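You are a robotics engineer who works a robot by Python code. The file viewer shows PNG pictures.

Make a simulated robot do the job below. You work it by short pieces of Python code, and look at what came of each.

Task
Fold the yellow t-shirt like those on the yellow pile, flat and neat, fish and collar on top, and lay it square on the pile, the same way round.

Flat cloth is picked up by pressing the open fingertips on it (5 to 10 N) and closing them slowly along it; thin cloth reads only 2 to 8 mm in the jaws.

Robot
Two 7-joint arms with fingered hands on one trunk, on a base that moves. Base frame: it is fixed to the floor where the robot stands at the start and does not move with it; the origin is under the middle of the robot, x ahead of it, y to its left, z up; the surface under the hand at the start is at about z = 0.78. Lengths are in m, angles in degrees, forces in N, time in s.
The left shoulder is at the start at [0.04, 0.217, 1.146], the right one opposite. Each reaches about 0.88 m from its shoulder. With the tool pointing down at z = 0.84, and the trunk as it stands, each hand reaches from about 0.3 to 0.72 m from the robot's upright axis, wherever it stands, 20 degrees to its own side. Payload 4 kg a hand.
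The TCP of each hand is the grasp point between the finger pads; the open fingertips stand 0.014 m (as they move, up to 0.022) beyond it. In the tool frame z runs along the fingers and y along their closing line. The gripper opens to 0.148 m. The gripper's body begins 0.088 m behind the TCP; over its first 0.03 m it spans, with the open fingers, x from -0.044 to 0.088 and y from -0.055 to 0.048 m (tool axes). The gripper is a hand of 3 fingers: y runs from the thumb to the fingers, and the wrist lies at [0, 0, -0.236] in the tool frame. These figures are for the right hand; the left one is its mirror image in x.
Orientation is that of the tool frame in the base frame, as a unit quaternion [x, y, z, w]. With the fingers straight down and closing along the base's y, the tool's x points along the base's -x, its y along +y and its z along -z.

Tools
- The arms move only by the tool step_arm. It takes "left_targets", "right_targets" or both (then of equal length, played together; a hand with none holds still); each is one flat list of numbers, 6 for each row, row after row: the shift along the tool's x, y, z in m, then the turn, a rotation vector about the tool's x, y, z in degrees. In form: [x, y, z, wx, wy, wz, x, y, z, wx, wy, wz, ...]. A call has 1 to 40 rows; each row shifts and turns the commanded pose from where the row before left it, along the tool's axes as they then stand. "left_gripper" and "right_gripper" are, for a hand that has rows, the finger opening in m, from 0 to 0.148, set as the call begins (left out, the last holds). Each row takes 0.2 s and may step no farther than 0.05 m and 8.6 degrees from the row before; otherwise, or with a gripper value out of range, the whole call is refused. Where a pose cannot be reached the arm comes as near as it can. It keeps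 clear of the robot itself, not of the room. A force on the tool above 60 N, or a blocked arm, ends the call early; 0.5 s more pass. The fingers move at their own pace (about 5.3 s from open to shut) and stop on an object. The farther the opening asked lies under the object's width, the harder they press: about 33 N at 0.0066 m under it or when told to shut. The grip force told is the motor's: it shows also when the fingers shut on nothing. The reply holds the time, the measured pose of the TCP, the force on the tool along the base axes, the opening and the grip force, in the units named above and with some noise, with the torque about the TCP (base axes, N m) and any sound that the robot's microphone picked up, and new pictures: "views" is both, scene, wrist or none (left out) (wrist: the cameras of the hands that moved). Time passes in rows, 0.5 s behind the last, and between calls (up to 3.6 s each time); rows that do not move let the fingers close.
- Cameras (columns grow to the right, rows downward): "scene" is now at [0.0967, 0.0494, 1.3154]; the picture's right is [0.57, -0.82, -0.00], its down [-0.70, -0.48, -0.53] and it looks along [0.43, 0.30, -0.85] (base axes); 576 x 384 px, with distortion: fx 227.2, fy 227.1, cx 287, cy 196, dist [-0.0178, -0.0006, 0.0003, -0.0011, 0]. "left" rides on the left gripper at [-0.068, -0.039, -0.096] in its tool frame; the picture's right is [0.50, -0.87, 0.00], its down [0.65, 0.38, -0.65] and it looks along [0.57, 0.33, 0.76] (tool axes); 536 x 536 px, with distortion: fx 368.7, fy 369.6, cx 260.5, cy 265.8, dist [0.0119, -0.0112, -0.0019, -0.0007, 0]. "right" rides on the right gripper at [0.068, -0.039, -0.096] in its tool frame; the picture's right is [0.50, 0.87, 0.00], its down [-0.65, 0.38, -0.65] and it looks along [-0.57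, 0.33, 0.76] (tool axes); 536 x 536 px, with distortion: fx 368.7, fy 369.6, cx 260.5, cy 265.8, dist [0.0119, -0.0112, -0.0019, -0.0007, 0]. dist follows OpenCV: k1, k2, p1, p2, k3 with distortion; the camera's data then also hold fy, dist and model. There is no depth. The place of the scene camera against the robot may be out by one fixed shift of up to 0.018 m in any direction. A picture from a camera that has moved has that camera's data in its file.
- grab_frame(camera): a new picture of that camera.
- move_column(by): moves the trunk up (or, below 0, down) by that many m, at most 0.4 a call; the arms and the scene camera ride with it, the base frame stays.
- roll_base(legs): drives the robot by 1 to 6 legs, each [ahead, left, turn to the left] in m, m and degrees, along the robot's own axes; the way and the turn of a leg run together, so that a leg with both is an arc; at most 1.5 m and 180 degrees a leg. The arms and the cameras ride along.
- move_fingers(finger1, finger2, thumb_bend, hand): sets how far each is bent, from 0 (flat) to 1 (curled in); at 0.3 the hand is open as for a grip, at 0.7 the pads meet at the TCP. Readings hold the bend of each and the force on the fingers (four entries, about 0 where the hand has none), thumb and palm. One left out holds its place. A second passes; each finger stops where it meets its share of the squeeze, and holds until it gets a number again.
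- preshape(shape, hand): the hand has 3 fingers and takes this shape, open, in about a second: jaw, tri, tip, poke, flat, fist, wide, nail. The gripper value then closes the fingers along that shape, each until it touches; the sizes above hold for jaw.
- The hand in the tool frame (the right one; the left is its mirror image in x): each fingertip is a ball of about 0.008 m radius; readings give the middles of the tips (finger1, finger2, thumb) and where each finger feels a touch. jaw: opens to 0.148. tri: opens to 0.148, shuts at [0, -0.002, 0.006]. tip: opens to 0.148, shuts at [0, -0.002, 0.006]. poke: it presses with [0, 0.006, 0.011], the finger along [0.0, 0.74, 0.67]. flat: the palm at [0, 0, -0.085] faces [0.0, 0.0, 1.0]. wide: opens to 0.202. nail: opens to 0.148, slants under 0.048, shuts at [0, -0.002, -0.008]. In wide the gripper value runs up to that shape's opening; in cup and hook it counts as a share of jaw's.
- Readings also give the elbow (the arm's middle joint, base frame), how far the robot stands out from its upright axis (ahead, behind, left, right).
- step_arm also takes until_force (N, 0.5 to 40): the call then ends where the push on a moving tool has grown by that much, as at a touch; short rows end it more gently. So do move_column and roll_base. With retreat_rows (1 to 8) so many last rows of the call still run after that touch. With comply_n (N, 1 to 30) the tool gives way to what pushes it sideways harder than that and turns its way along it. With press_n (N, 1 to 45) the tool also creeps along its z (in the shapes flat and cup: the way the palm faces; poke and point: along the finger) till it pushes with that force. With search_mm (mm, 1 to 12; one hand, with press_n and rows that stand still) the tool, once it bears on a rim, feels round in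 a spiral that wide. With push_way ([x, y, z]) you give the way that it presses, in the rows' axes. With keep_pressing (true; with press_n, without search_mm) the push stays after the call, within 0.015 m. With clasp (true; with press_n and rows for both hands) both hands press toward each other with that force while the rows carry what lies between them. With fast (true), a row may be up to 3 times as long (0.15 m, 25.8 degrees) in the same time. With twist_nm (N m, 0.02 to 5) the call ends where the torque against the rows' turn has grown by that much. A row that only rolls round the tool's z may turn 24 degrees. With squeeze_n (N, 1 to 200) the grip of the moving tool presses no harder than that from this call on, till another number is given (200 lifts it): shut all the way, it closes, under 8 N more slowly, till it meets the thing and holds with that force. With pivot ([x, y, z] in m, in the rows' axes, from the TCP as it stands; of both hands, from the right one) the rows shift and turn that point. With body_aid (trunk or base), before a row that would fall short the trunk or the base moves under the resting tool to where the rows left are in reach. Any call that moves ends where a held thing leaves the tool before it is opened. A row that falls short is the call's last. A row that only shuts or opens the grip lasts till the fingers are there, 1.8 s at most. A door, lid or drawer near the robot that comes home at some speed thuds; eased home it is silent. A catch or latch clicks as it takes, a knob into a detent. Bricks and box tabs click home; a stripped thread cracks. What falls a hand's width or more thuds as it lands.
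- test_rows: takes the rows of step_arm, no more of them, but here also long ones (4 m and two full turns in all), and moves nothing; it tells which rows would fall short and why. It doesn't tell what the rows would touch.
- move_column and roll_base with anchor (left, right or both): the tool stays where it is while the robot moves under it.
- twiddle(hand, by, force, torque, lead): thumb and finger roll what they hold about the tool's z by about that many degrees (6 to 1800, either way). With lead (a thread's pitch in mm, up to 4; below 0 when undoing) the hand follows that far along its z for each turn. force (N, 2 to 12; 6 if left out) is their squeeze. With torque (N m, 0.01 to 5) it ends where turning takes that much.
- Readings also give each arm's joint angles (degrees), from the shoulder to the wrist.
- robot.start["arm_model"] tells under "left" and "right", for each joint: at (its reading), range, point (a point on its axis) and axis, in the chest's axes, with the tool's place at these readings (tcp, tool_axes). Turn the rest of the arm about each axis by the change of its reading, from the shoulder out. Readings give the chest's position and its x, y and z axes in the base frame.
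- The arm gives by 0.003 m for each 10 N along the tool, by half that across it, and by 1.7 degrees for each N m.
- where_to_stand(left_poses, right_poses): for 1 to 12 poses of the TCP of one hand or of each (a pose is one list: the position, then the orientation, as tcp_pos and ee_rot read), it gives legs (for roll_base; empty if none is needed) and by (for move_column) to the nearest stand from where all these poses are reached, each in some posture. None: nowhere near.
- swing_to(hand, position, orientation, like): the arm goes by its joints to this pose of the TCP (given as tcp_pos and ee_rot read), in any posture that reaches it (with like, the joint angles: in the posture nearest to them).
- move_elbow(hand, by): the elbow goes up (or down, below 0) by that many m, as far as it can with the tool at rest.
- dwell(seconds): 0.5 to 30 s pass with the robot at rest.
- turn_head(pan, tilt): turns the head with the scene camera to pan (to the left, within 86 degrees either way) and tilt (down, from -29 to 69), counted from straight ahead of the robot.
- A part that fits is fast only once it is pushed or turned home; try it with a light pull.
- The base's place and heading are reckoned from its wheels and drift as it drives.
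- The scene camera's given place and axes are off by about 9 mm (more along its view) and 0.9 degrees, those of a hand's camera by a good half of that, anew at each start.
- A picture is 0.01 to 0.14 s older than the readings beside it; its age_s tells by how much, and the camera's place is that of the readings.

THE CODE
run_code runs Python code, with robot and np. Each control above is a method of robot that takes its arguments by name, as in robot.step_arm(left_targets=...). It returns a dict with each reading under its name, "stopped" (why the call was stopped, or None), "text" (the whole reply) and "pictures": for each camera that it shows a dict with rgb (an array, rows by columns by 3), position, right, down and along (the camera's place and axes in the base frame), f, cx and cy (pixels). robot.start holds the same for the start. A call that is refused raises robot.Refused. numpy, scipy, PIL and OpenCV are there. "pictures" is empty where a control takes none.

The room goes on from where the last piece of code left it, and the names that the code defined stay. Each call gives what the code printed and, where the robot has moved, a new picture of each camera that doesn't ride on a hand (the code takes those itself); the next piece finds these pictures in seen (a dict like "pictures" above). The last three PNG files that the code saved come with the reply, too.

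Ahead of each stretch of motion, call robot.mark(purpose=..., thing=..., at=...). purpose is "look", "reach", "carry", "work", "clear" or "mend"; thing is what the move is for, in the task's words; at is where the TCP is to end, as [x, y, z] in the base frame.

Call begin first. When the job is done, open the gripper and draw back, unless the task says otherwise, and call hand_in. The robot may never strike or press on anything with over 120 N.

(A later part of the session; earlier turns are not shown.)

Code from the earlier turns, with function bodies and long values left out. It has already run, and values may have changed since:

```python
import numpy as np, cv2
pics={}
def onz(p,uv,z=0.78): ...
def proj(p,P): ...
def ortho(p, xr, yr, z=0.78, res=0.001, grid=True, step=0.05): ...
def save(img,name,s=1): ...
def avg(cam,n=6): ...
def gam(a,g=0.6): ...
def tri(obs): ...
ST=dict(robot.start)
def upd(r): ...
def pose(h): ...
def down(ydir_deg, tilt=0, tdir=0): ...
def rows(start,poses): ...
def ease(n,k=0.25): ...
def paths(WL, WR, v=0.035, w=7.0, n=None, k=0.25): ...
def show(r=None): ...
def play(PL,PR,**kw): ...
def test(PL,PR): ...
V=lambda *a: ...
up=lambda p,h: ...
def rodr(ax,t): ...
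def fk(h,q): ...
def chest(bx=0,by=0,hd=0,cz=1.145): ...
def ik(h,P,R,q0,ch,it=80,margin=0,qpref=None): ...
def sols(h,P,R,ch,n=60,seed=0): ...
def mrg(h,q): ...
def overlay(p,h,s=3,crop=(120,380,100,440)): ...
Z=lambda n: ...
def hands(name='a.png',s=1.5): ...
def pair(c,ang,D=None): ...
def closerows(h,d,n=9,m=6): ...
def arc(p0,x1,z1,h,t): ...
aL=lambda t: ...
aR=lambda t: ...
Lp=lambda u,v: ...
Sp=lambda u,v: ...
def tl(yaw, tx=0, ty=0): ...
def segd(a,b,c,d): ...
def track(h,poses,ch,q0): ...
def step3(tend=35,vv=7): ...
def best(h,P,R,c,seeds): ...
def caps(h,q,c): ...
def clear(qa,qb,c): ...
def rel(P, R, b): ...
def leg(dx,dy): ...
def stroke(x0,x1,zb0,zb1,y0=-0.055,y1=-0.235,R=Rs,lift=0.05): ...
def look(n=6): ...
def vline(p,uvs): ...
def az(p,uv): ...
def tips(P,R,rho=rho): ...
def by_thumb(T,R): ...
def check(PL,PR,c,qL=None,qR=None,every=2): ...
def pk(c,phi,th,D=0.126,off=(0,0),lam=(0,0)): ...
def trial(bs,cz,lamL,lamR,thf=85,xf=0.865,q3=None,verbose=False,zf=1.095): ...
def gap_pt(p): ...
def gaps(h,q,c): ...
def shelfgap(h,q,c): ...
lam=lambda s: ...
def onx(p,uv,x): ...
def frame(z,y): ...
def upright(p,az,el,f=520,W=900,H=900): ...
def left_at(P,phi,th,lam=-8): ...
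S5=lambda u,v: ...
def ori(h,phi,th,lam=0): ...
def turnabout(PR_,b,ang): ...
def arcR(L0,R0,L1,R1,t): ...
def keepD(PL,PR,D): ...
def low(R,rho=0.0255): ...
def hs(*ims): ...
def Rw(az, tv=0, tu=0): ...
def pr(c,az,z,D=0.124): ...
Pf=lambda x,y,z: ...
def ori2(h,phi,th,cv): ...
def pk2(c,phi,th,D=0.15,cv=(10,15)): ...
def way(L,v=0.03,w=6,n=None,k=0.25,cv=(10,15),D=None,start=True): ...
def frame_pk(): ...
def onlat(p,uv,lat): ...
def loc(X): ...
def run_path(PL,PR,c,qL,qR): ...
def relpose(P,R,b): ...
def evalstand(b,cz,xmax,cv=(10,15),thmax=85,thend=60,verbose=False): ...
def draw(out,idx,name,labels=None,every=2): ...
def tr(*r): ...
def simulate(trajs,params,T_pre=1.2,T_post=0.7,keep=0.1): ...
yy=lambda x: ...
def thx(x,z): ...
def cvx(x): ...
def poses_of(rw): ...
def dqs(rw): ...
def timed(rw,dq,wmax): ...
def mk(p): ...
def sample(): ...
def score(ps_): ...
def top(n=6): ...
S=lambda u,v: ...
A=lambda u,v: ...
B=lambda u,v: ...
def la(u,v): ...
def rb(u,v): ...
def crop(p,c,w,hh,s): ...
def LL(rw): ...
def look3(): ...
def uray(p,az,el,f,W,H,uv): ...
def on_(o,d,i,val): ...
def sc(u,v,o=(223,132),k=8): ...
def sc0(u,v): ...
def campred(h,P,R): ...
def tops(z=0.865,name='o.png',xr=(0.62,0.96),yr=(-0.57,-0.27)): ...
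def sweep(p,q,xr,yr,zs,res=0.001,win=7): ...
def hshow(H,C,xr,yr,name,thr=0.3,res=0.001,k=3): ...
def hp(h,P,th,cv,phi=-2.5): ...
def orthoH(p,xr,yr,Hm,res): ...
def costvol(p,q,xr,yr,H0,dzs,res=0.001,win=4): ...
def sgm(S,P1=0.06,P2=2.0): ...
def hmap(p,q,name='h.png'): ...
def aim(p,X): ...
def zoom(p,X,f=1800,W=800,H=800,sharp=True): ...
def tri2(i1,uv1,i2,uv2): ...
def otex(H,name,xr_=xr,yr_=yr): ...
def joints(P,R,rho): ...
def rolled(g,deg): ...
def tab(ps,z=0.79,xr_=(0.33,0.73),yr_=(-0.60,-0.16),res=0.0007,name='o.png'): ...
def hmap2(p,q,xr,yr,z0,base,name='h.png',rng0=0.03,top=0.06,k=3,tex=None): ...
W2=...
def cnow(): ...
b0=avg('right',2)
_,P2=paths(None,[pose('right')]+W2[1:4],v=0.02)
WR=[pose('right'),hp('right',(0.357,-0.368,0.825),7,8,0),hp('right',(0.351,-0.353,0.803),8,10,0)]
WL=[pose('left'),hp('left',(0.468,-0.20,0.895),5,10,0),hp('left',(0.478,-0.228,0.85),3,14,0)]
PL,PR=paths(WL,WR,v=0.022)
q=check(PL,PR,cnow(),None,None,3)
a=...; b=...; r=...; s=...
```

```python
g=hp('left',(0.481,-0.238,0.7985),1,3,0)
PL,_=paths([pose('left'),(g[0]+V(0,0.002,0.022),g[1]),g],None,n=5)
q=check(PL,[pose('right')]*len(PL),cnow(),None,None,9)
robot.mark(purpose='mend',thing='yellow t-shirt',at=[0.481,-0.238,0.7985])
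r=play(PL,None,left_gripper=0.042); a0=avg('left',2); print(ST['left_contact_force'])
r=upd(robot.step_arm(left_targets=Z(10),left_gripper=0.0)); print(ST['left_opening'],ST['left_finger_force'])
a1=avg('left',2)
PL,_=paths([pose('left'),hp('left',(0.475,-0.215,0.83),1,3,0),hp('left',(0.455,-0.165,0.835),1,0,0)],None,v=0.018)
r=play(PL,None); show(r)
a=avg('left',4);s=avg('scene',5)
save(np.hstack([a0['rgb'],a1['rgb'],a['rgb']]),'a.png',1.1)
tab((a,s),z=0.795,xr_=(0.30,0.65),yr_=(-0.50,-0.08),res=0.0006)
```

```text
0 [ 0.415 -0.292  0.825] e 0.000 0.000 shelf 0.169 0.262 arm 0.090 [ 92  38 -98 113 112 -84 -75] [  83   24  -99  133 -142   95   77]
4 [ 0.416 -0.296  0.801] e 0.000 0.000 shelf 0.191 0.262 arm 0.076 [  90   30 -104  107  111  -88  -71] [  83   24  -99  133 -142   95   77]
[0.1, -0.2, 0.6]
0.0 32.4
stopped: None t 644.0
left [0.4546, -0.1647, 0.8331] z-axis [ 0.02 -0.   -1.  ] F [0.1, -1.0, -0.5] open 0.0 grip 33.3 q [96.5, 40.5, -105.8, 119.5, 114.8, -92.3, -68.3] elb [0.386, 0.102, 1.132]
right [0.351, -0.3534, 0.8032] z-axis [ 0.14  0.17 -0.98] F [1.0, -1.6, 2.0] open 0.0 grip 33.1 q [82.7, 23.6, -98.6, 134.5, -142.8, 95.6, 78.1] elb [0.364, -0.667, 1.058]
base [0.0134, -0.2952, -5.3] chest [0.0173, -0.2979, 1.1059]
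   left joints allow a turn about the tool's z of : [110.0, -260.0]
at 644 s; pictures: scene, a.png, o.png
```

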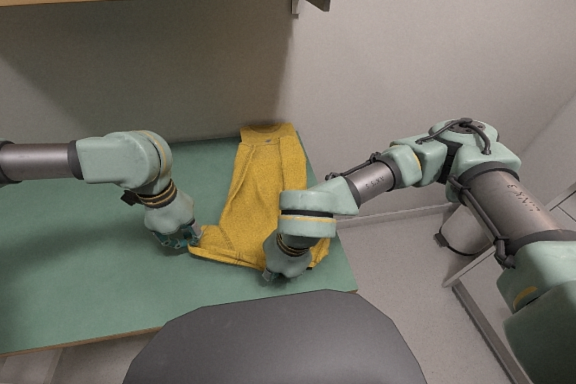

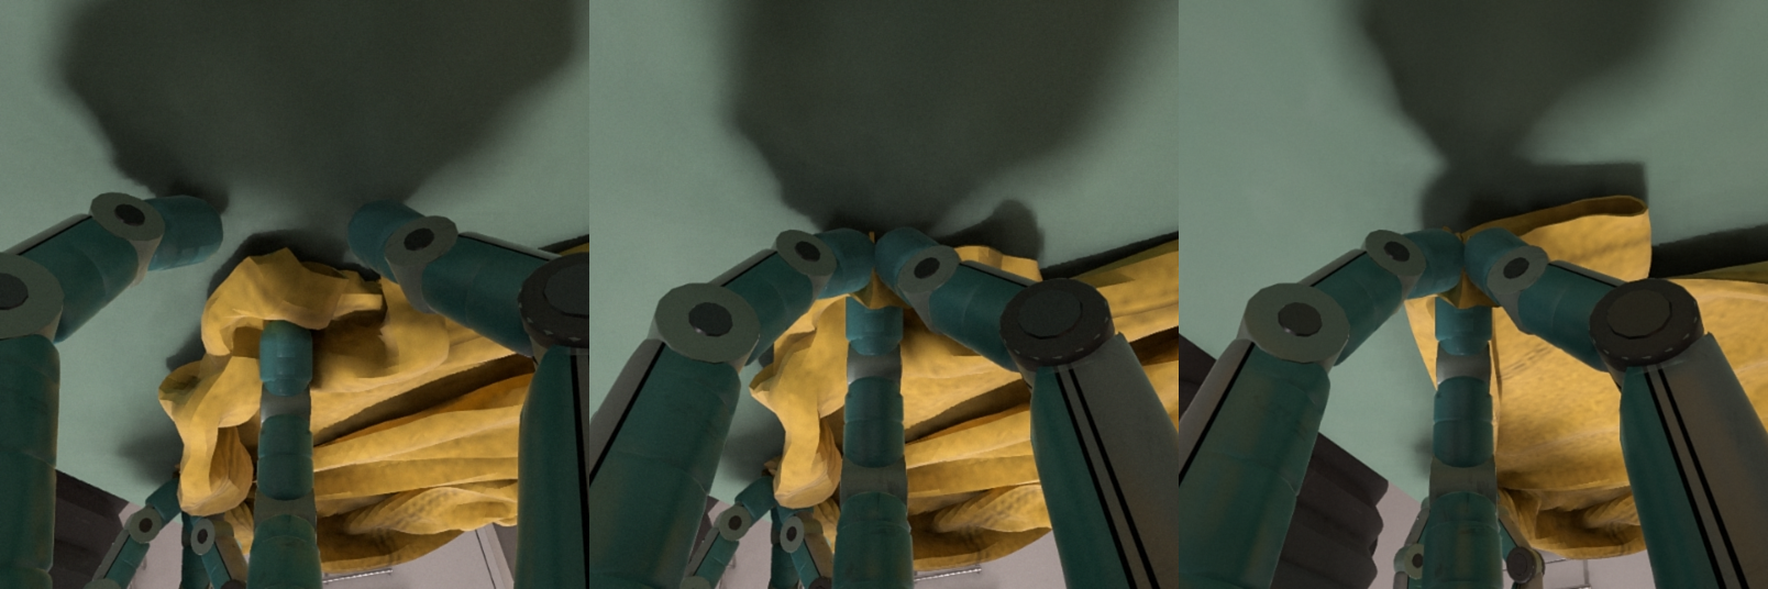

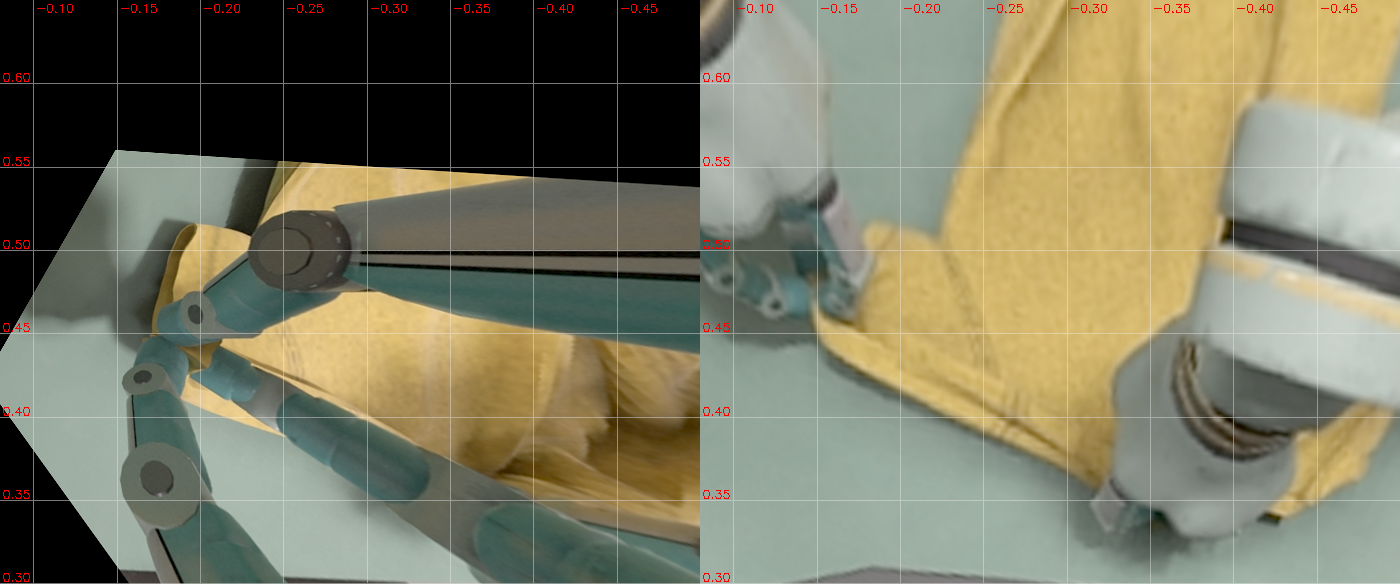

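```python
r0=pose('right')
PR=[(r0[0]+V(0,0,d),r0[1]) for d in(0.003,0.005,0.006,0.007,0.009)]
_,P2=paths(None,[PR[-1],(r0[0]+V(0.004,-0.004,0.05),r0[1]),hp('right',(0.45,-0.46,0.93),6,4,0)],v=0.028)
robot.mark(purpose='mend',thing='yellow t-shirt',at=[0.45,-0.46,0.93])
r=play(None,PR+P2,right_gripper=0.09); show(r)
a=avg('left',6);b=avg('right',10);s=avg('scene',6); pics['k2']=(s,a,b)
save(gam(b['rgb']),'a.png',1.5)
tab((b,s),z=0.795,xr_=(0.30,0.70),yr_=(-0.58,-0.12),res=0.0006)
```

```text
stopped: None t 647.4
left [0.4549, -0.1649, 0.833] z-axis [ 0.02 -0.   -1.  ] F [0.3, -0.7, 0.1] open 0.0 grip 32.8 q [96.5, 40.5, -105.8, 119.5, 114.8, -92.3, -68.3] elb [0.386, 0.102, 1.132]
right [0.45, -0.46, 0.9287] z-axis [ 0.1   0.08 -0.99] F [0.2, -0.2, 0.2] open 0.0908 grip 0.1 q [101.0, 36.6, -93.1, 116.8, -116.0, 100.3, 43.6] elb [0.319, -0.738, 1.164]
base [0.0134, -0.2952, -5.3] chest [0.0177, -0.2982, 1.1058]
   right joints allow a turn about the tool's z of : [160.0, -220.0]
at 647 s; pictures: scene, a.png, o.png
```

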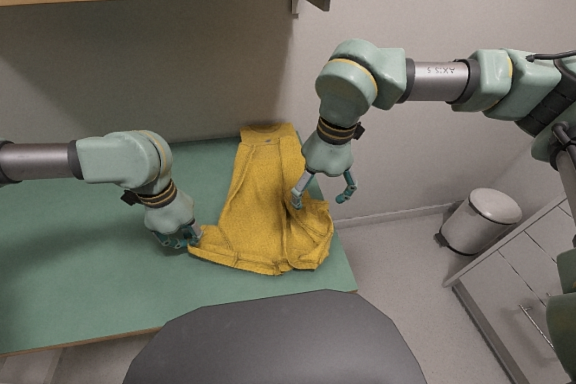

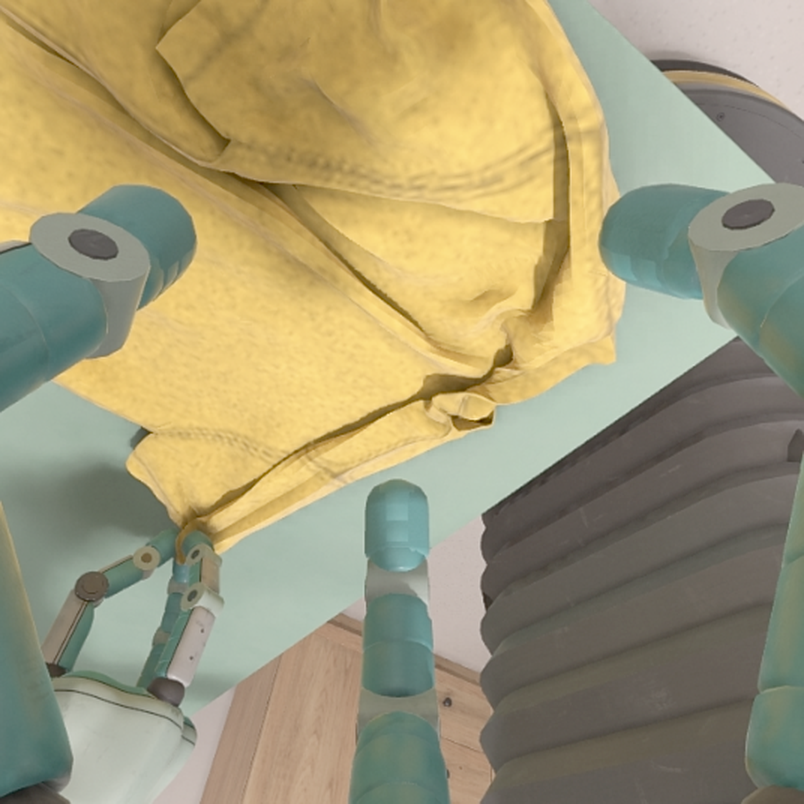

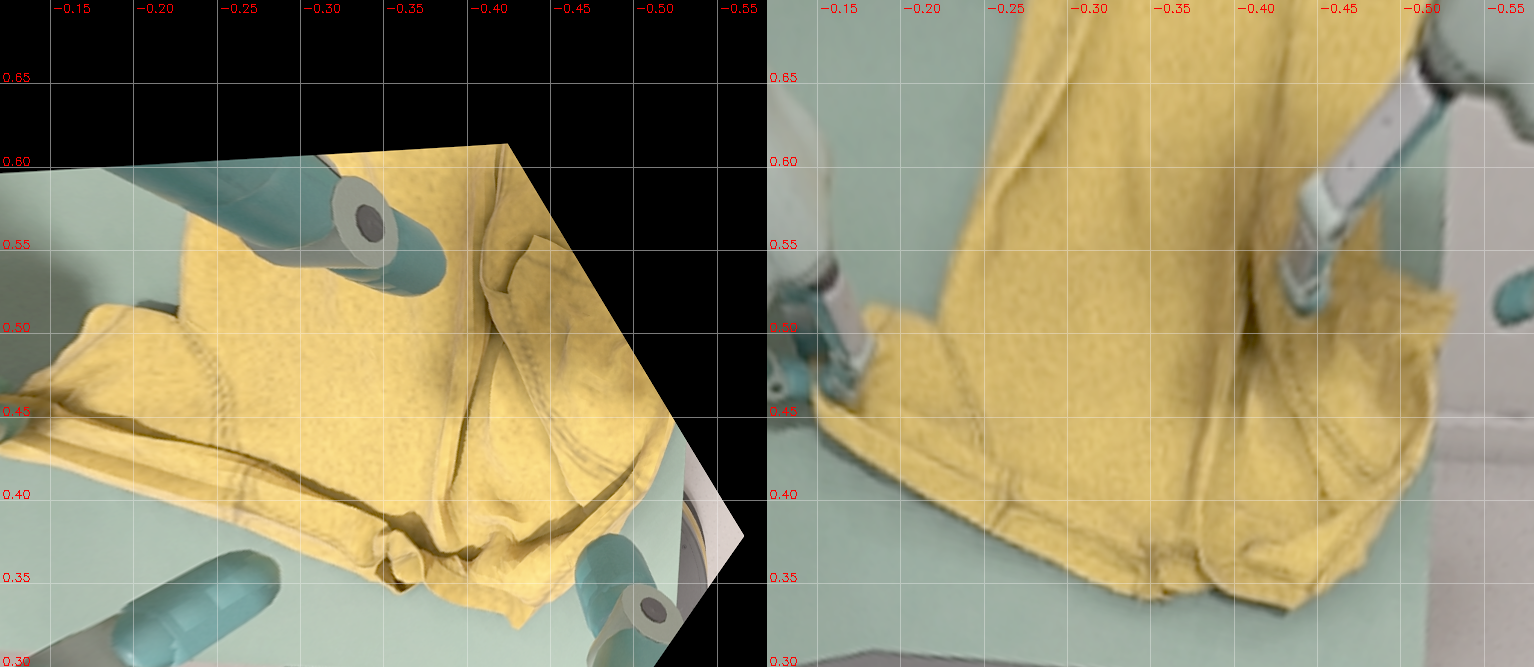

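```python
zb,ib=zoom(b,(0.37,-0.36,0.80),1300,900,600)
zs,_=zoom(s,(0.48,-0.44,0.80),1500,700,600)
save(np.hstack([zb,zs]),'u.png')
save(gam(ortho(s,(0.62,0.96),(-0.58,-0.22),z=0.84,res=0.0007,step=0.05)),'o.png')
```

```text
at 647 s; pictures: u.png, o.png
```

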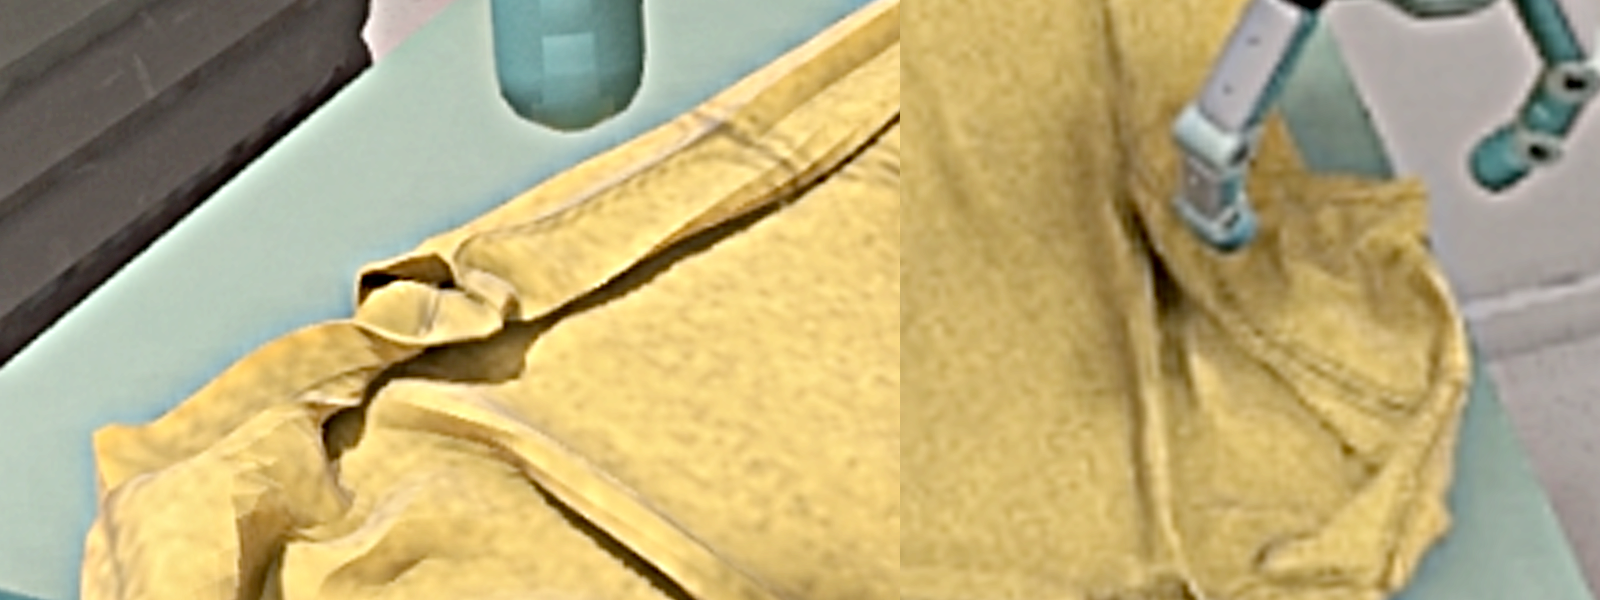

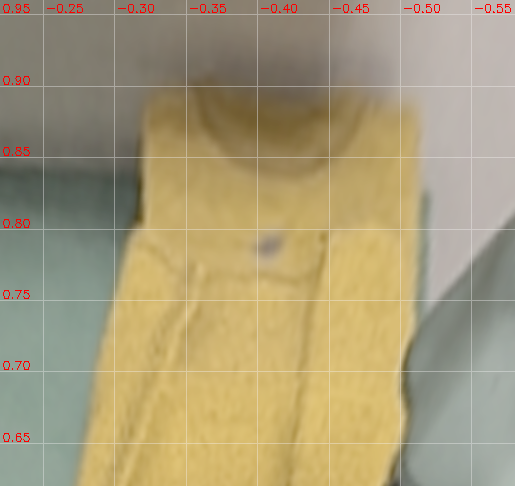

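```python
c=cnow()
WL=[pose('left'),hp('left',(0.455,-0.165,0.90),4,2,0),hp('left',(0.60,-0.27,0.935),28,8),hp('left',(0.73,-0.32,0.915),44,10),hp('left',(0.775,-0.33,0.865),45,10),hp('left',(0.83,-0.34,0.875),56,9),hp('left',(0.878,-0.345,0.862),64,8)]
WR=[pose('right'),hp('right',(0.50,-0.47,0.935),12,6,0),hp('right',(0.61,-0.48,0.935),28,9),hp('right',(0.73,-0.488,0.915),44,11),hp('right',(0.775,-0.488,0.865),45,11),hp('right',(0.83,-0.495,0.875),56,11),hp('right',(0.875,-0.50,0.862),64,11)]
PL,PR=paths(WL,WR,v=0.028)
print(len(PL));test(PL,PR);q=check(PL,PR,c,None,None,3)
```

```text
25
left hand would fall short: row 25 (row 25: the arm is stretched; short by 0.005 m and 1.0 degrees; the last pose is in reach with the trunk moved by -0.05 m; with body_aid the robot looks for a place from which the rows are in reach)
0 [ 0.456 -0.313  0.887] e 0.000 0.000 shelf 0.184 0.146 arm 0.178 [  97   41 -105  119  116  -93  -69] [ 101   36  -93  115 -116  100   42]
3 [ 0.473 -0.317  0.914] e 0.000 0.000 shelf 0.166 0.129 arm 0.186 [ 104   42 -104  121  122  -94  -69] [ 100   37  -93  111 -118   97   39]
6 [ 0.51  -0.331  0.927] e 0.000 0.000 shelf 0.165 0.112 arm 0.184 [ 105   41 -101  122  115  -93  -67] [  99   37  -93  106 -123   91   38]
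9 [ 0.575 -0.364  0.934] e 0.000 0.000 shelf 0.125 0.099 arm 0.133 [101  32 -97 110 103 -90 -71] [  97   36  -92  102 -128   85   39]
12 [ 0.646 -0.387  0.933] e 0.000 0.000 shelf 0.096 0.081 arm 0.099 [ 95  26 -94  97  88 -84 -79] [  93   34  -91   94 -133   76   38]
15 [ 0.722 -0.403  0.918] e 0.000 0.000 shelf 0.092 0.071 arm 0.078 [ 89  20 -92  82  72 -73 -88] [  87   30  -89   81 -137   63   36]
18 [ 0.779 -0.409  0.865] e 0.000 0.000 shelf 0.132 0.103 arm 0.065 [  83   12  -92   63   64  -59 -100] [  81   22  -87   62 -134   51   30]
21 [ 0.843 -0.419  0.874] e 0.000 0.000 shelf 0.159 0.128 arm 0.062 [  80    3  -92   42   48  -43 -104] [  77   14  -82   42 -133   32   25]
24 [ 0.876 -0.422  0.862] e 0.006 0.003 shelf 0.190 0.159 arm 0.063 [  77  -10  -94   11   50  -22 -121] [  75    1  -68   11 -101   18  -19]
at 647 s; pictures: scene
```

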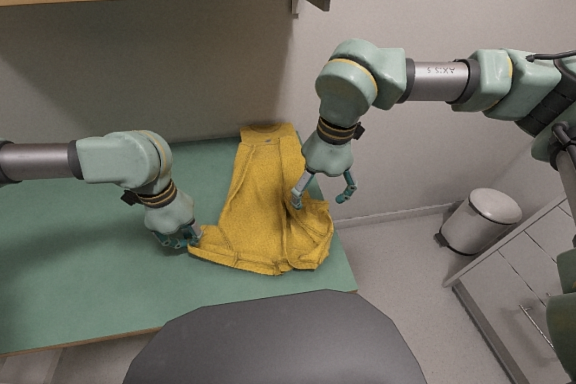

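```python
robot.mark(purpose='mend',thing='yellow t-shirt',at=[0.45,-0.16,0.805])
PL,_=paths([pose('left'),hp('left',(0.448,-0.16,0.805),1,0,0)],None,n=3)
r=play(PL,None)
l0=pose('left');r0=pose('right')
WL=[l0,(l0[0]+V(0,0.003,0.05),l0[1]),hp('left',(0.59,-0.26,0.93),27,8),hp('left',(0.755,-0.325,0.94),48,10)]
WR=[r0,hp('right',(0.48,-0.465,0.932),9,5,0),hp('right',(0.61,-0.48,0.938),28,9),hp('right',(0.755,-0.488,0.94),48,11)]
PL,PR=paths(WL,WR,v=0.032)
PL=[l0]*5+PL;PR=[r0]*5+PR
q=check(PL,PR,cnow(),None,None,5)
robot.mark(purpose='mend',thing='yellow t-shirt',at=[0.755,-0.406,0.94])
r=play(PL,PR,left_gripper=0.05,right_gripper=0.05); show(r)
a=avg('left',10);b=avg('right',10);s=avg('scene',5); pics['k3']=(s,a,b)
save(np.hstack([gam(ortho(p,(0.64,0.92),(-0.56,-0.26),z=0.845,res=0.0004,step=0.02)) for p in(a,b)]),'o.png')
Hh,Cc=hmap2(a,b,(0.70,0.86),(-0.54,-0.28),0.845,0.832,k=4,rng0=0.02)
```

```text
0 [ 0.449 -0.31   0.867] e 0.000 0.000 shelf 0.211 0.150 arm 0.179 [  92   41 -106  119  110  -91  -69] [ 101   36  -93  116 -116  100   43]
5 [ 0.452 -0.31   0.874] e 0.000 0.000 shelf 0.203 0.146 arm 0.182 [  94   42 -106  120  112  -91  -69] [ 101   36  -93  115 -116  100   42]
10 [ 0.52  -0.335  0.92 ] e 0.000 0.000 shelf 0.161 0.112 arm 0.172 [ 102   39 -101  119  111  -92  -68] [  99   36  -93  106 -124   91   39]
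15 [ 0.653 -0.385  0.937] e 0.000 0.000 shelf 0.098 0.075 arm 0.103 [ 95  26 -94  98  87 -84 -78] [  93   34  -91   92 -133   75   38]
20 [ 0.755 -0.406  0.94 ] e 0.000 0.000 shelf 0.076 0.053 arm 0.071 [ 89  17 -91  76  68 -69 -92] [  87   27  -87   75 -138   59   35]
stopped: None t 654.6
left [0.7539, -0.3275, 0.9386] z-axis [ 0.72 -0.21 -0.66] F [-1.4, -1.5, 1.3] open 0.0519 grip 0.0 q [89.5, 17.5, -90.7, 77.8, 67.7, -70.4, -90.7] elb [0.435, -0.037, 1.103]
right [0.7548, -0.489, 0.9403] z-axis [ 0.74  0.16 -0.66] F [0.0, 0.4, 0.7] open 0.0495 grip 0.0 q [87.1, 28.4, -86.1, 77.4, -139.9, 60.3, 35.4] elb [0.353, -0.694, 1.092]
base [0.0134, -0.2952, -5.3] chest [0.0187, -0.2989, 1.1058]
   left joints allow a turn about the tool's z of : [90.0, -310.0]
   right joints allow a turn about the tool's z of : [160.0, -250.0]
at 655 s; pictures: scene, o.png, h.png
```

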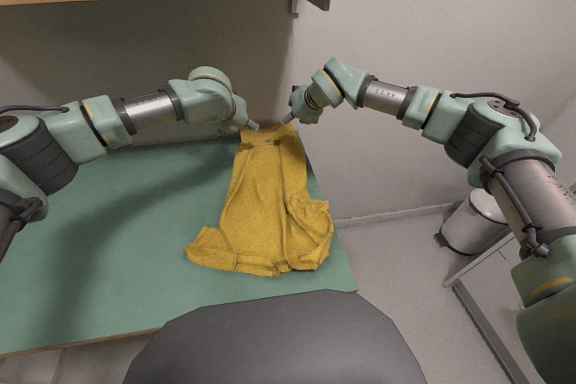

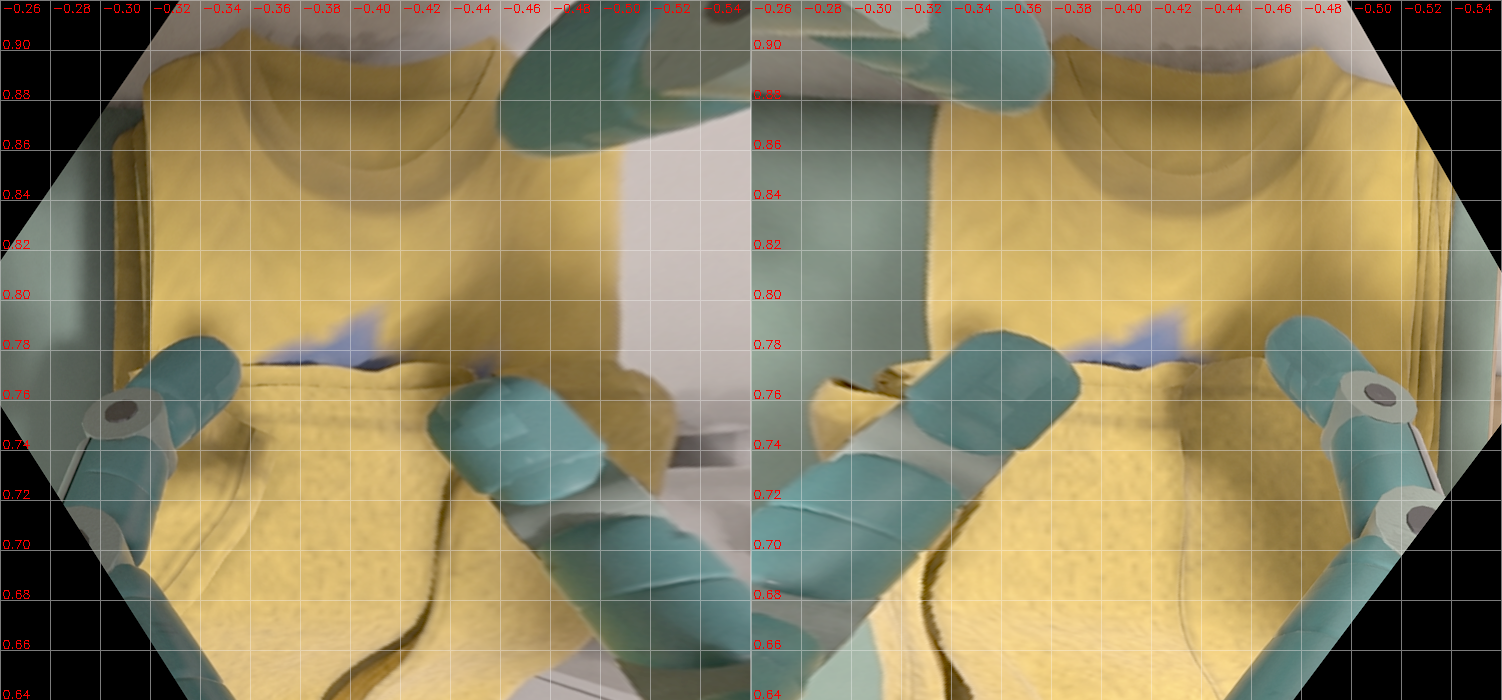

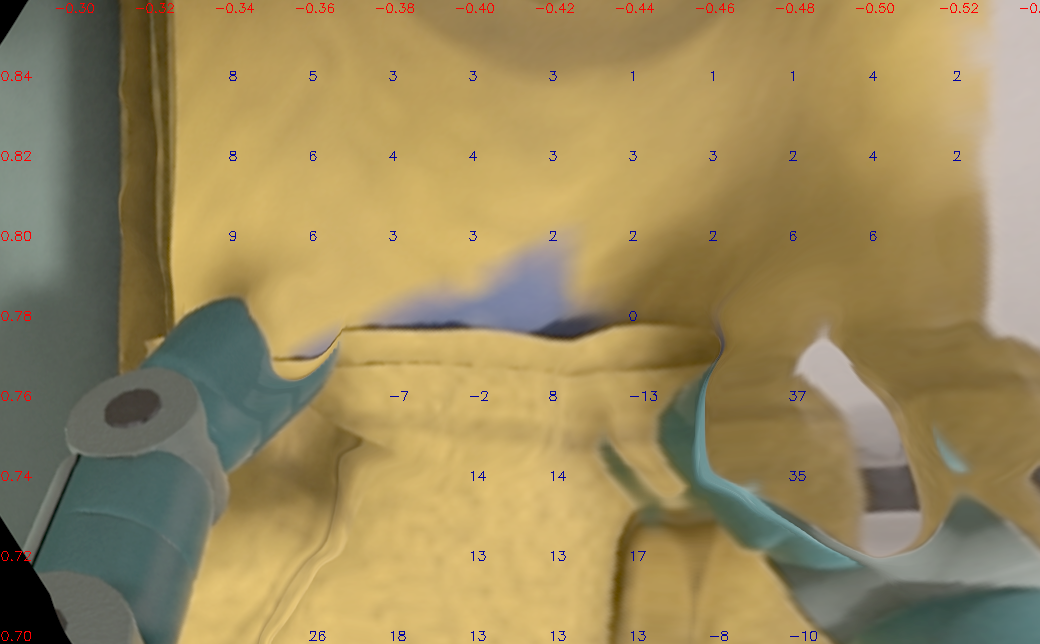

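```python
r=upd(robot.move_column(by=-0.04)); show()
a=avg('left',8);b=avg('right',8);s=avg('scene',6)
save(np.hstack([gam(upright(a,-50,-52,f=650,W=750,H=650)),gam(upright(b,50,-52,f=650,W=750,H=650))]),'u.png')
save(np.hstack([gam(ortho(p,(0.66,0.82),(-0.55,-0.27),z=0.852,res=0.0005,step=0.02)) for p in(a,b,s)]),'o.png')
for h in('left','right'): print(h,(pose(h)[1].apply(np.array(ST[h+'_fingertips']))+pose(h)[0]).round(3).tolist())
```

```text
left [0.7545, -0.3271, 0.8999] z-axis [ 0.72 -0.21 -0.66] F [-1.0, -1.5, 1.8] open 0.0519 grip 0.0 q [89.9, 17.5, -91.3, 77.6, 68.0, -69.9, -90.7] elb [0.435, -0.037, 1.066]
right [0.7544, -0.4877, 0.9013] z-axis [ 0.74  0.15 -0.66] F [-0.4, 0.0, 0.6] open 0.0495 grip 0.1 q [88.2, 28.4, -88.0, 77.4, -139.0, 59.2, 36.7] elb [0.353, -0.694, 1.057]
base [0.0134, -0.2952, -5.3] chest [0.0183, -0.2988, 1.066]
left [[0.753, -0.299, 0.88], [0.743, -0.357, 0.888], [0.781, -0.33, 0.921]]
right [[0.751, -0.514, 0.882], [0.746, -0.458, 0.889], [0.78, -0.488, 0.922]]
at 656 s; pictures: scene, u.png, o.png
```

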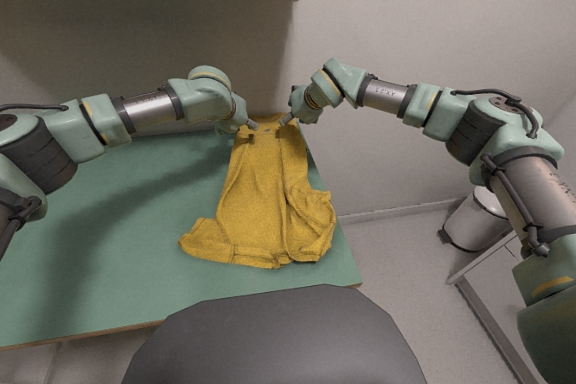

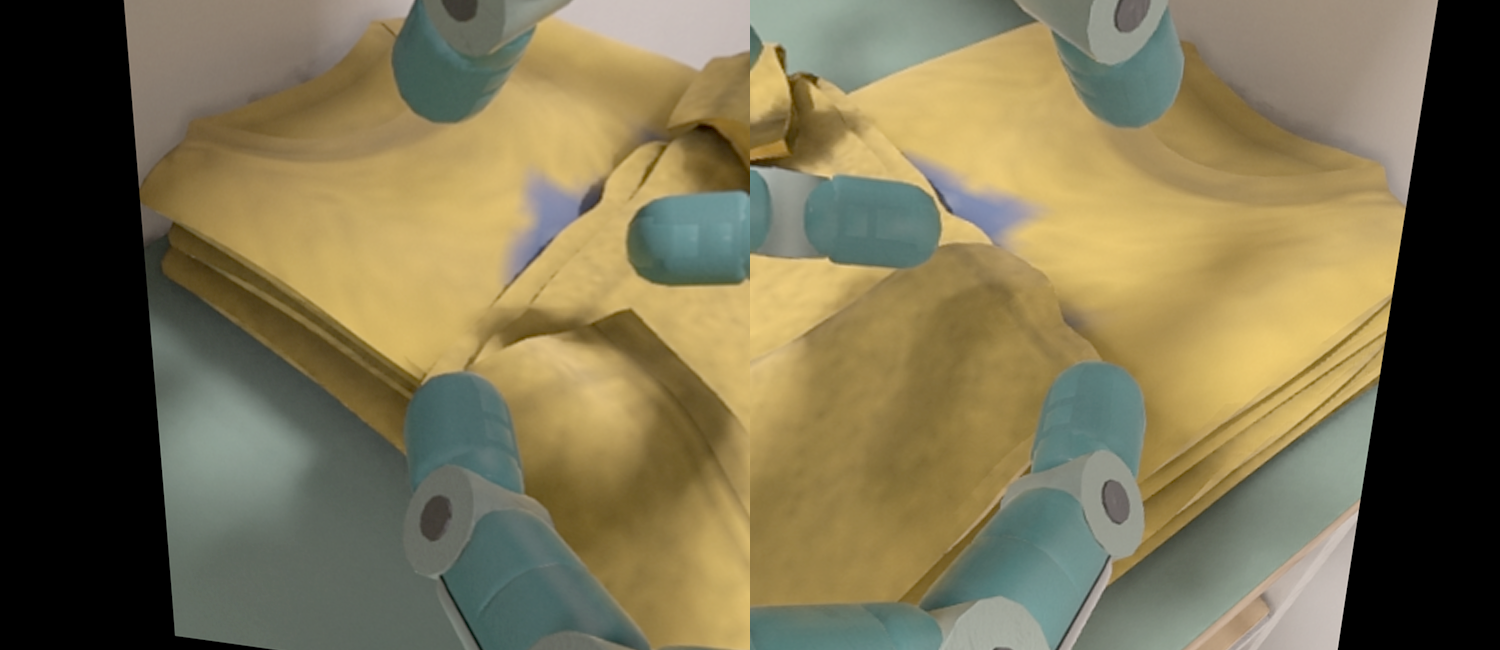

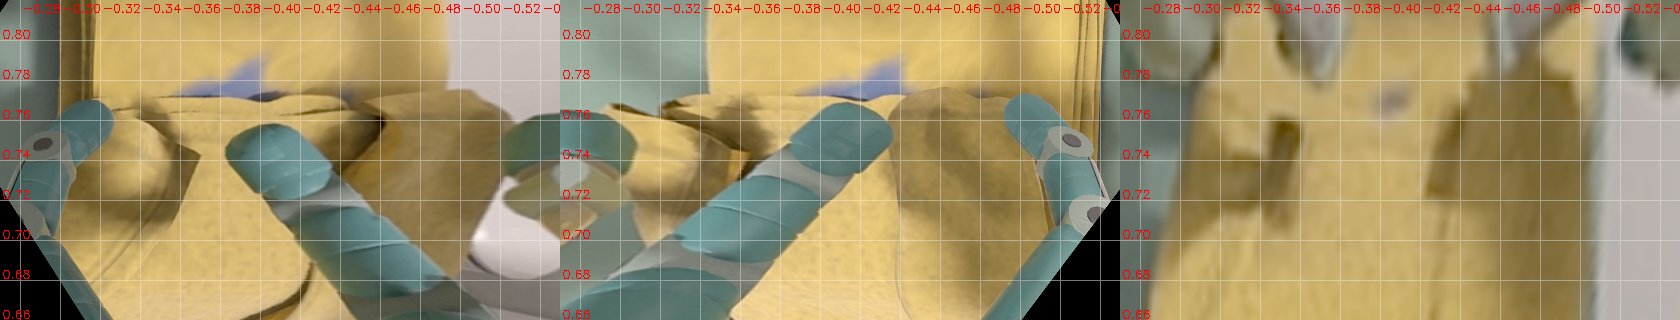

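```python
gl=rolled(hp('left',(0.752,-0.319,0.8645),47,10),5);gr=rolled(hp('right',(0.756,-0.494,0.8645),47,11),-7)
print(tips(*gl,0.0255).round(3).tolist());print(tips(*gr,0.0255).round(3).tolist())
PL,PR=paths([pose('left'),(gl[0]+V(0,0,0.02),gl[1]),gl],[pose('right'),(gr[0]+V(0,0,0.02),gr[1]),gr],n=6)
robot.mark(purpose='mend',thing='yellow t-shirt',at=[0.754,-0.406,0.86])
r=play(PL,PR,left_gripper=0.036,right_gripper=0.036); print(ST['left_contact_force'],ST['right_contact_force'])
a0=avg('left',2);b0=avg('right',2)
PL,PR=paths([pose('left'),(gl[0]+V(-0.002,0,-0.007),gl[1])],[pose('right'),(gr[0]+V(-0.002,0,-0.007),gr[1])],n=5,k=0.1);PL+=[PL[-1]]*4;PR+=[PR[-1]]*4
r=play(PL,PR,left_gripper=0.0,right_gripper=0.0); show(r)
a=avg('left',2);b=avg('right',2)
save(np.hstack([a0['rgb'][80:440],a['rgb'][80:440],b0['rgb'][80:440],b['rgb'][80:440]]),'a.png',0.9)
```

```text
[[0.743, -0.34, 0.852], [0.753, -0.297, 0.85], [0.773, -0.323, 0.879]]
[[0.756, -0.516, 0.85], [0.748, -0.472, 0.852], [0.777, -0.491, 0.879]]
[-1.0, -1.5, 3.2] [0.4, 0.1, 2.7]
stopped: None t 661.3
left [0.7491, -0.3193, 0.858] z-axis [ 0.71 -0.2  -0.67] F [-1.4, -0.8, 1.6] open 0.0 grip 32.7 q [86.5, 18.5, -93.0, 78.6, 63.9, -67.5, -93.6] elb [0.434, -0.031, 1.044]
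right [0.7547, -0.4944, 0.8578] z-axis [ 0.73  0.16 -0.67] F [0.5, -0.3, 3.8] open 0.0 grip 33.1 q [84.8, 28.4, -89.5, 75.4, -138.7, 54.7, 30.8] elb [0.352, -0.694, 1.037]
base [0.0134, -0.2952, -5.3] chest [0.018, -0.2987, 1.066]
   left_mean force : [-1.21, -1.12, 3.51]
   right_mean force : [-0.28, -0.02, 4.27]
   left joints allow a turn about the tool's z of : [100.0, -320.0]
   right joints allow a turn about the tool's z of : [170.0, -250.0]
at 661 s; pictures: scene, a.png
```

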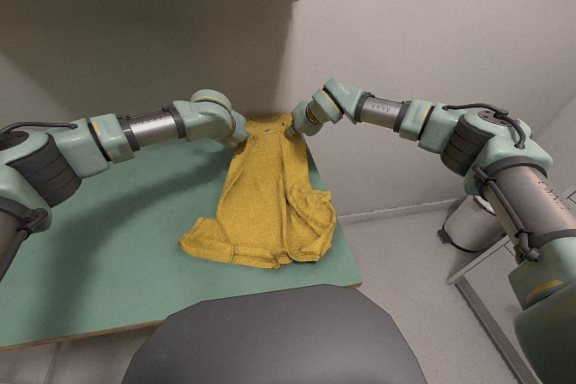

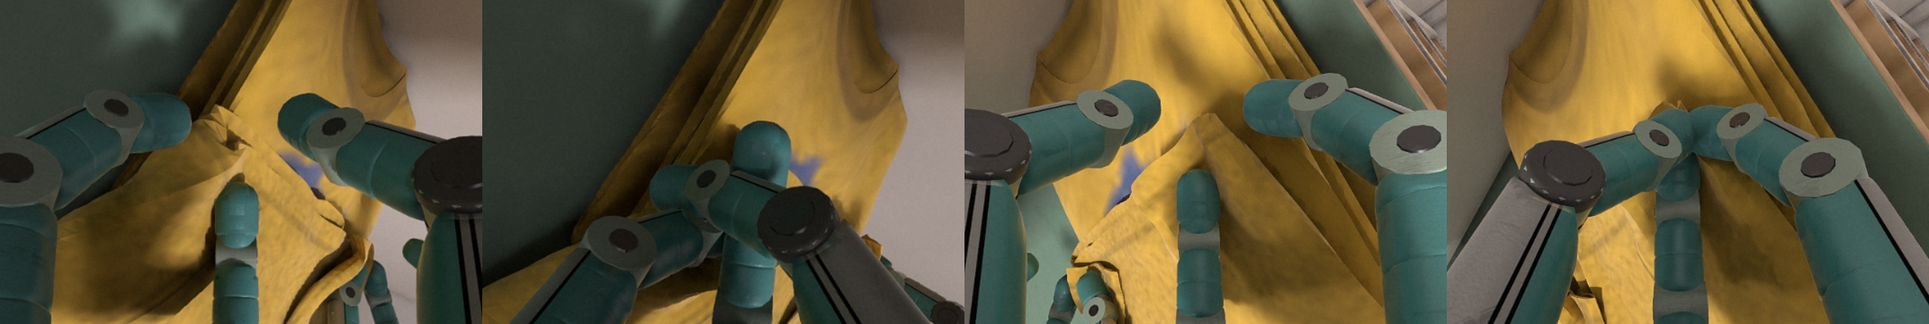

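```python
for h in('left','right'): print(h,ST[h+'_bend'],ST[h+'_fingertips'],ST[h+'_finger forces'])
a,b=hands('a.png',1.4)
```

```text
left [0.84, 0.79, 0.96] [[0.0268, 0.0049, -0.0114], [-0.0033, -0.0185, -0.0053], [0.001, 0.0181, -0.0051]] [0.0, 0.0, 0.0, 0.0, 0.0, 0.1]
right [0.7, 0.7, 0.7] [[0.0047, 0.0057, 0.0073], [-0.0084, 0.0012, 0.0066], [0.0002, -0.0025, 0.0072]] [0.1, 0.1, 0.0, 0.0, 0.0, 0.0]
at 661 s; pictures: a.png
```

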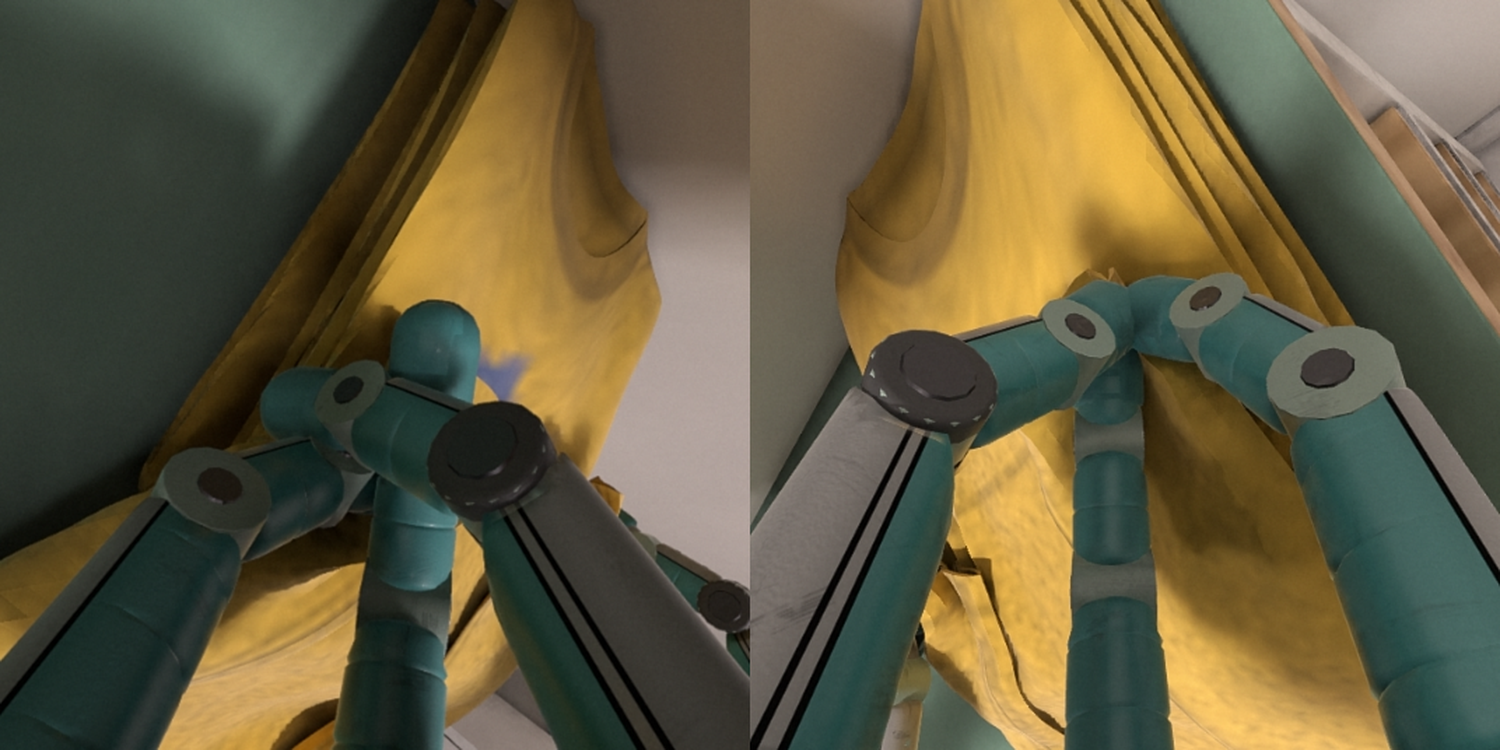

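```python
l0,r0=pose('left'),pose('right')
PL,PR=paths([l0,(l0[0]+V(0.012,-0.002,0.022),l0[1])],[r0,(r0[0]+V(0.012,-0.002,0.022),r0[1])],n=3)
r=play(PL,PR)
for h in('left','right'): print(h,ST[h+'_tcp_pos'],ST[h+'_bend'],ST[h+'_contact_force'])
a=avg('left',3);b=avg('right',3);s=avg('scene',5)
im,o=crop(s,(0.74,-0.41,0.85),107,107,5)
save(np.hstack([a['rgb'][:535],b['rgb'][:535],im]),'a.png',1.15)
```

```text
left [0.7613, -0.3204, 0.8786] [0.76, 0.71, 0.71] [-1.1, -1.6, 1.2]
right [0.7665, -0.4959, 0.8783] [0.7, 0.7, 0.7] [0.0, 0.4, 0.1]
at 664 s; pictures: scene, a.png
```

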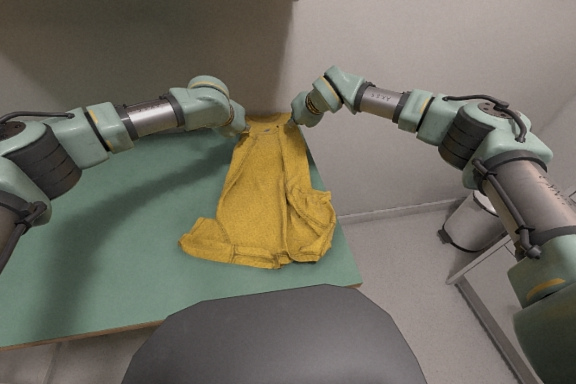

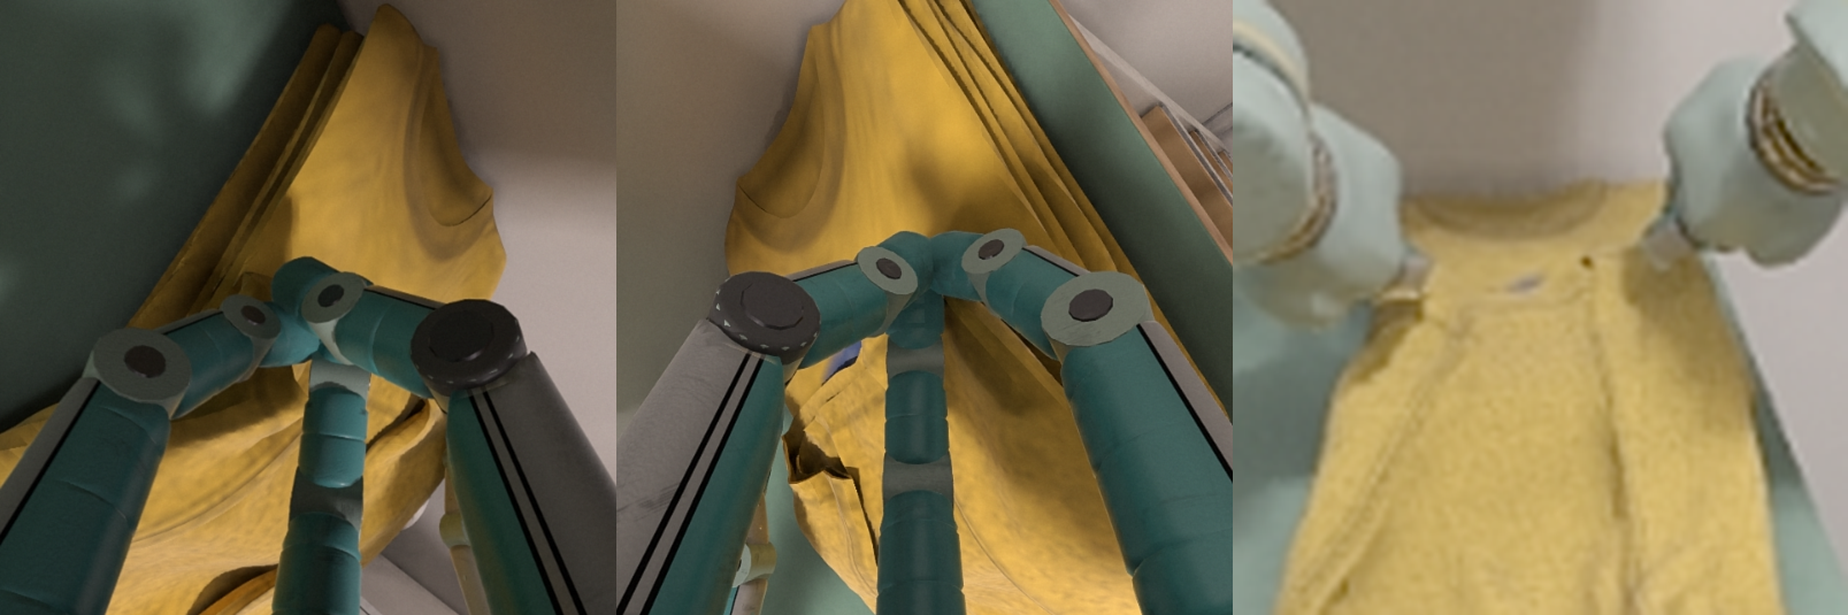

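```python
g=hp('left',(0.748,-0.325,0.893),30,4)
PL,_=paths([pose('left'),(V(0.757,-0.322,0.892),hp('left',(0,0,0),42,8)[1]),g],None,n=8)
test(PL,None);q=check(PL,[pose('right')]*len(PL),cnow(),None,None,4)
if shelfgap('left',q[0],cnow())>0.03 and clear(*q,cnow())>0.02:
    r=play(PL,None,left_gripper=0.05); show(r)
    a=avg('left',8);b=avg('right',8);s=avg('scene',5)
    print((pose('left')[1].apply(np.array(ST['left_fingertips']))+pose('left')[0]).round(3).tolist())
    save(np.hstack([gam(upright(a,-62,-55,f=620,W=700,H=620)),gam(ortho(a,(0.66,0.815),(-0.45,-0.27),z=0.85,res=0.00025,step=0.02))[:620]]),'u.png')
```

```text
every row is in reach
0 [ 0.764 -0.408  0.88 ] e 0.000 0.000 shelf 0.121 0.099 arm 0.083 [ 88  17 -92  73  69 -67 -98] [  86   26  -89   70 -134   54   26]
4 [ 0.76  -0.41   0.885] e 0.000 0.000 shelf 0.079 0.099 arm 0.079 [  92   12  -91   64   85  -76 -100] [  86   26  -89   70 -134   54   26]
7 [ 0.757 -0.41   0.886] e 0.000 0.000 shelf 0.060 0.099 arm 0.075 [  93    8  -90   55   95  -83 -104] [  86   26  -89   70 -134   54   26]
stopped: None t 668.1
left [0.7478, -0.3258, 0.893] z-axis [ 0.49 -0.09 -0.87] F [-0.3, -0.7, 0.7] open 0.0522 grip 0.1 q [93.2, 8.3, -89.5, 56.8, 94.9, -83.8, -102.4] elb [0.4379, -0.096, 1.088]
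right [0.7665, -0.496, 0.8783] z-axis [ 0.73  0.16 -0.67] F [-0.2, 0.6, 0.2] open 0.0 grip 32.9 q [86.7, 27.2, -89.0, 72.2, -135.4, 55.2, 27.1] elb [0.357, -0.687, 1.048]
base [0.0134, -0.2952, -5.3] chest [0.0186, -0.2989, 1.066]
   left joints allow a turn about the tool's z of : [60.0, -280.0]
[[0.738, -0.297, 0.878], [0.734, -0.354, 0.881], [0.778, -0.327, 0.905]]
at 668 s; pictures: scene, u.png
```

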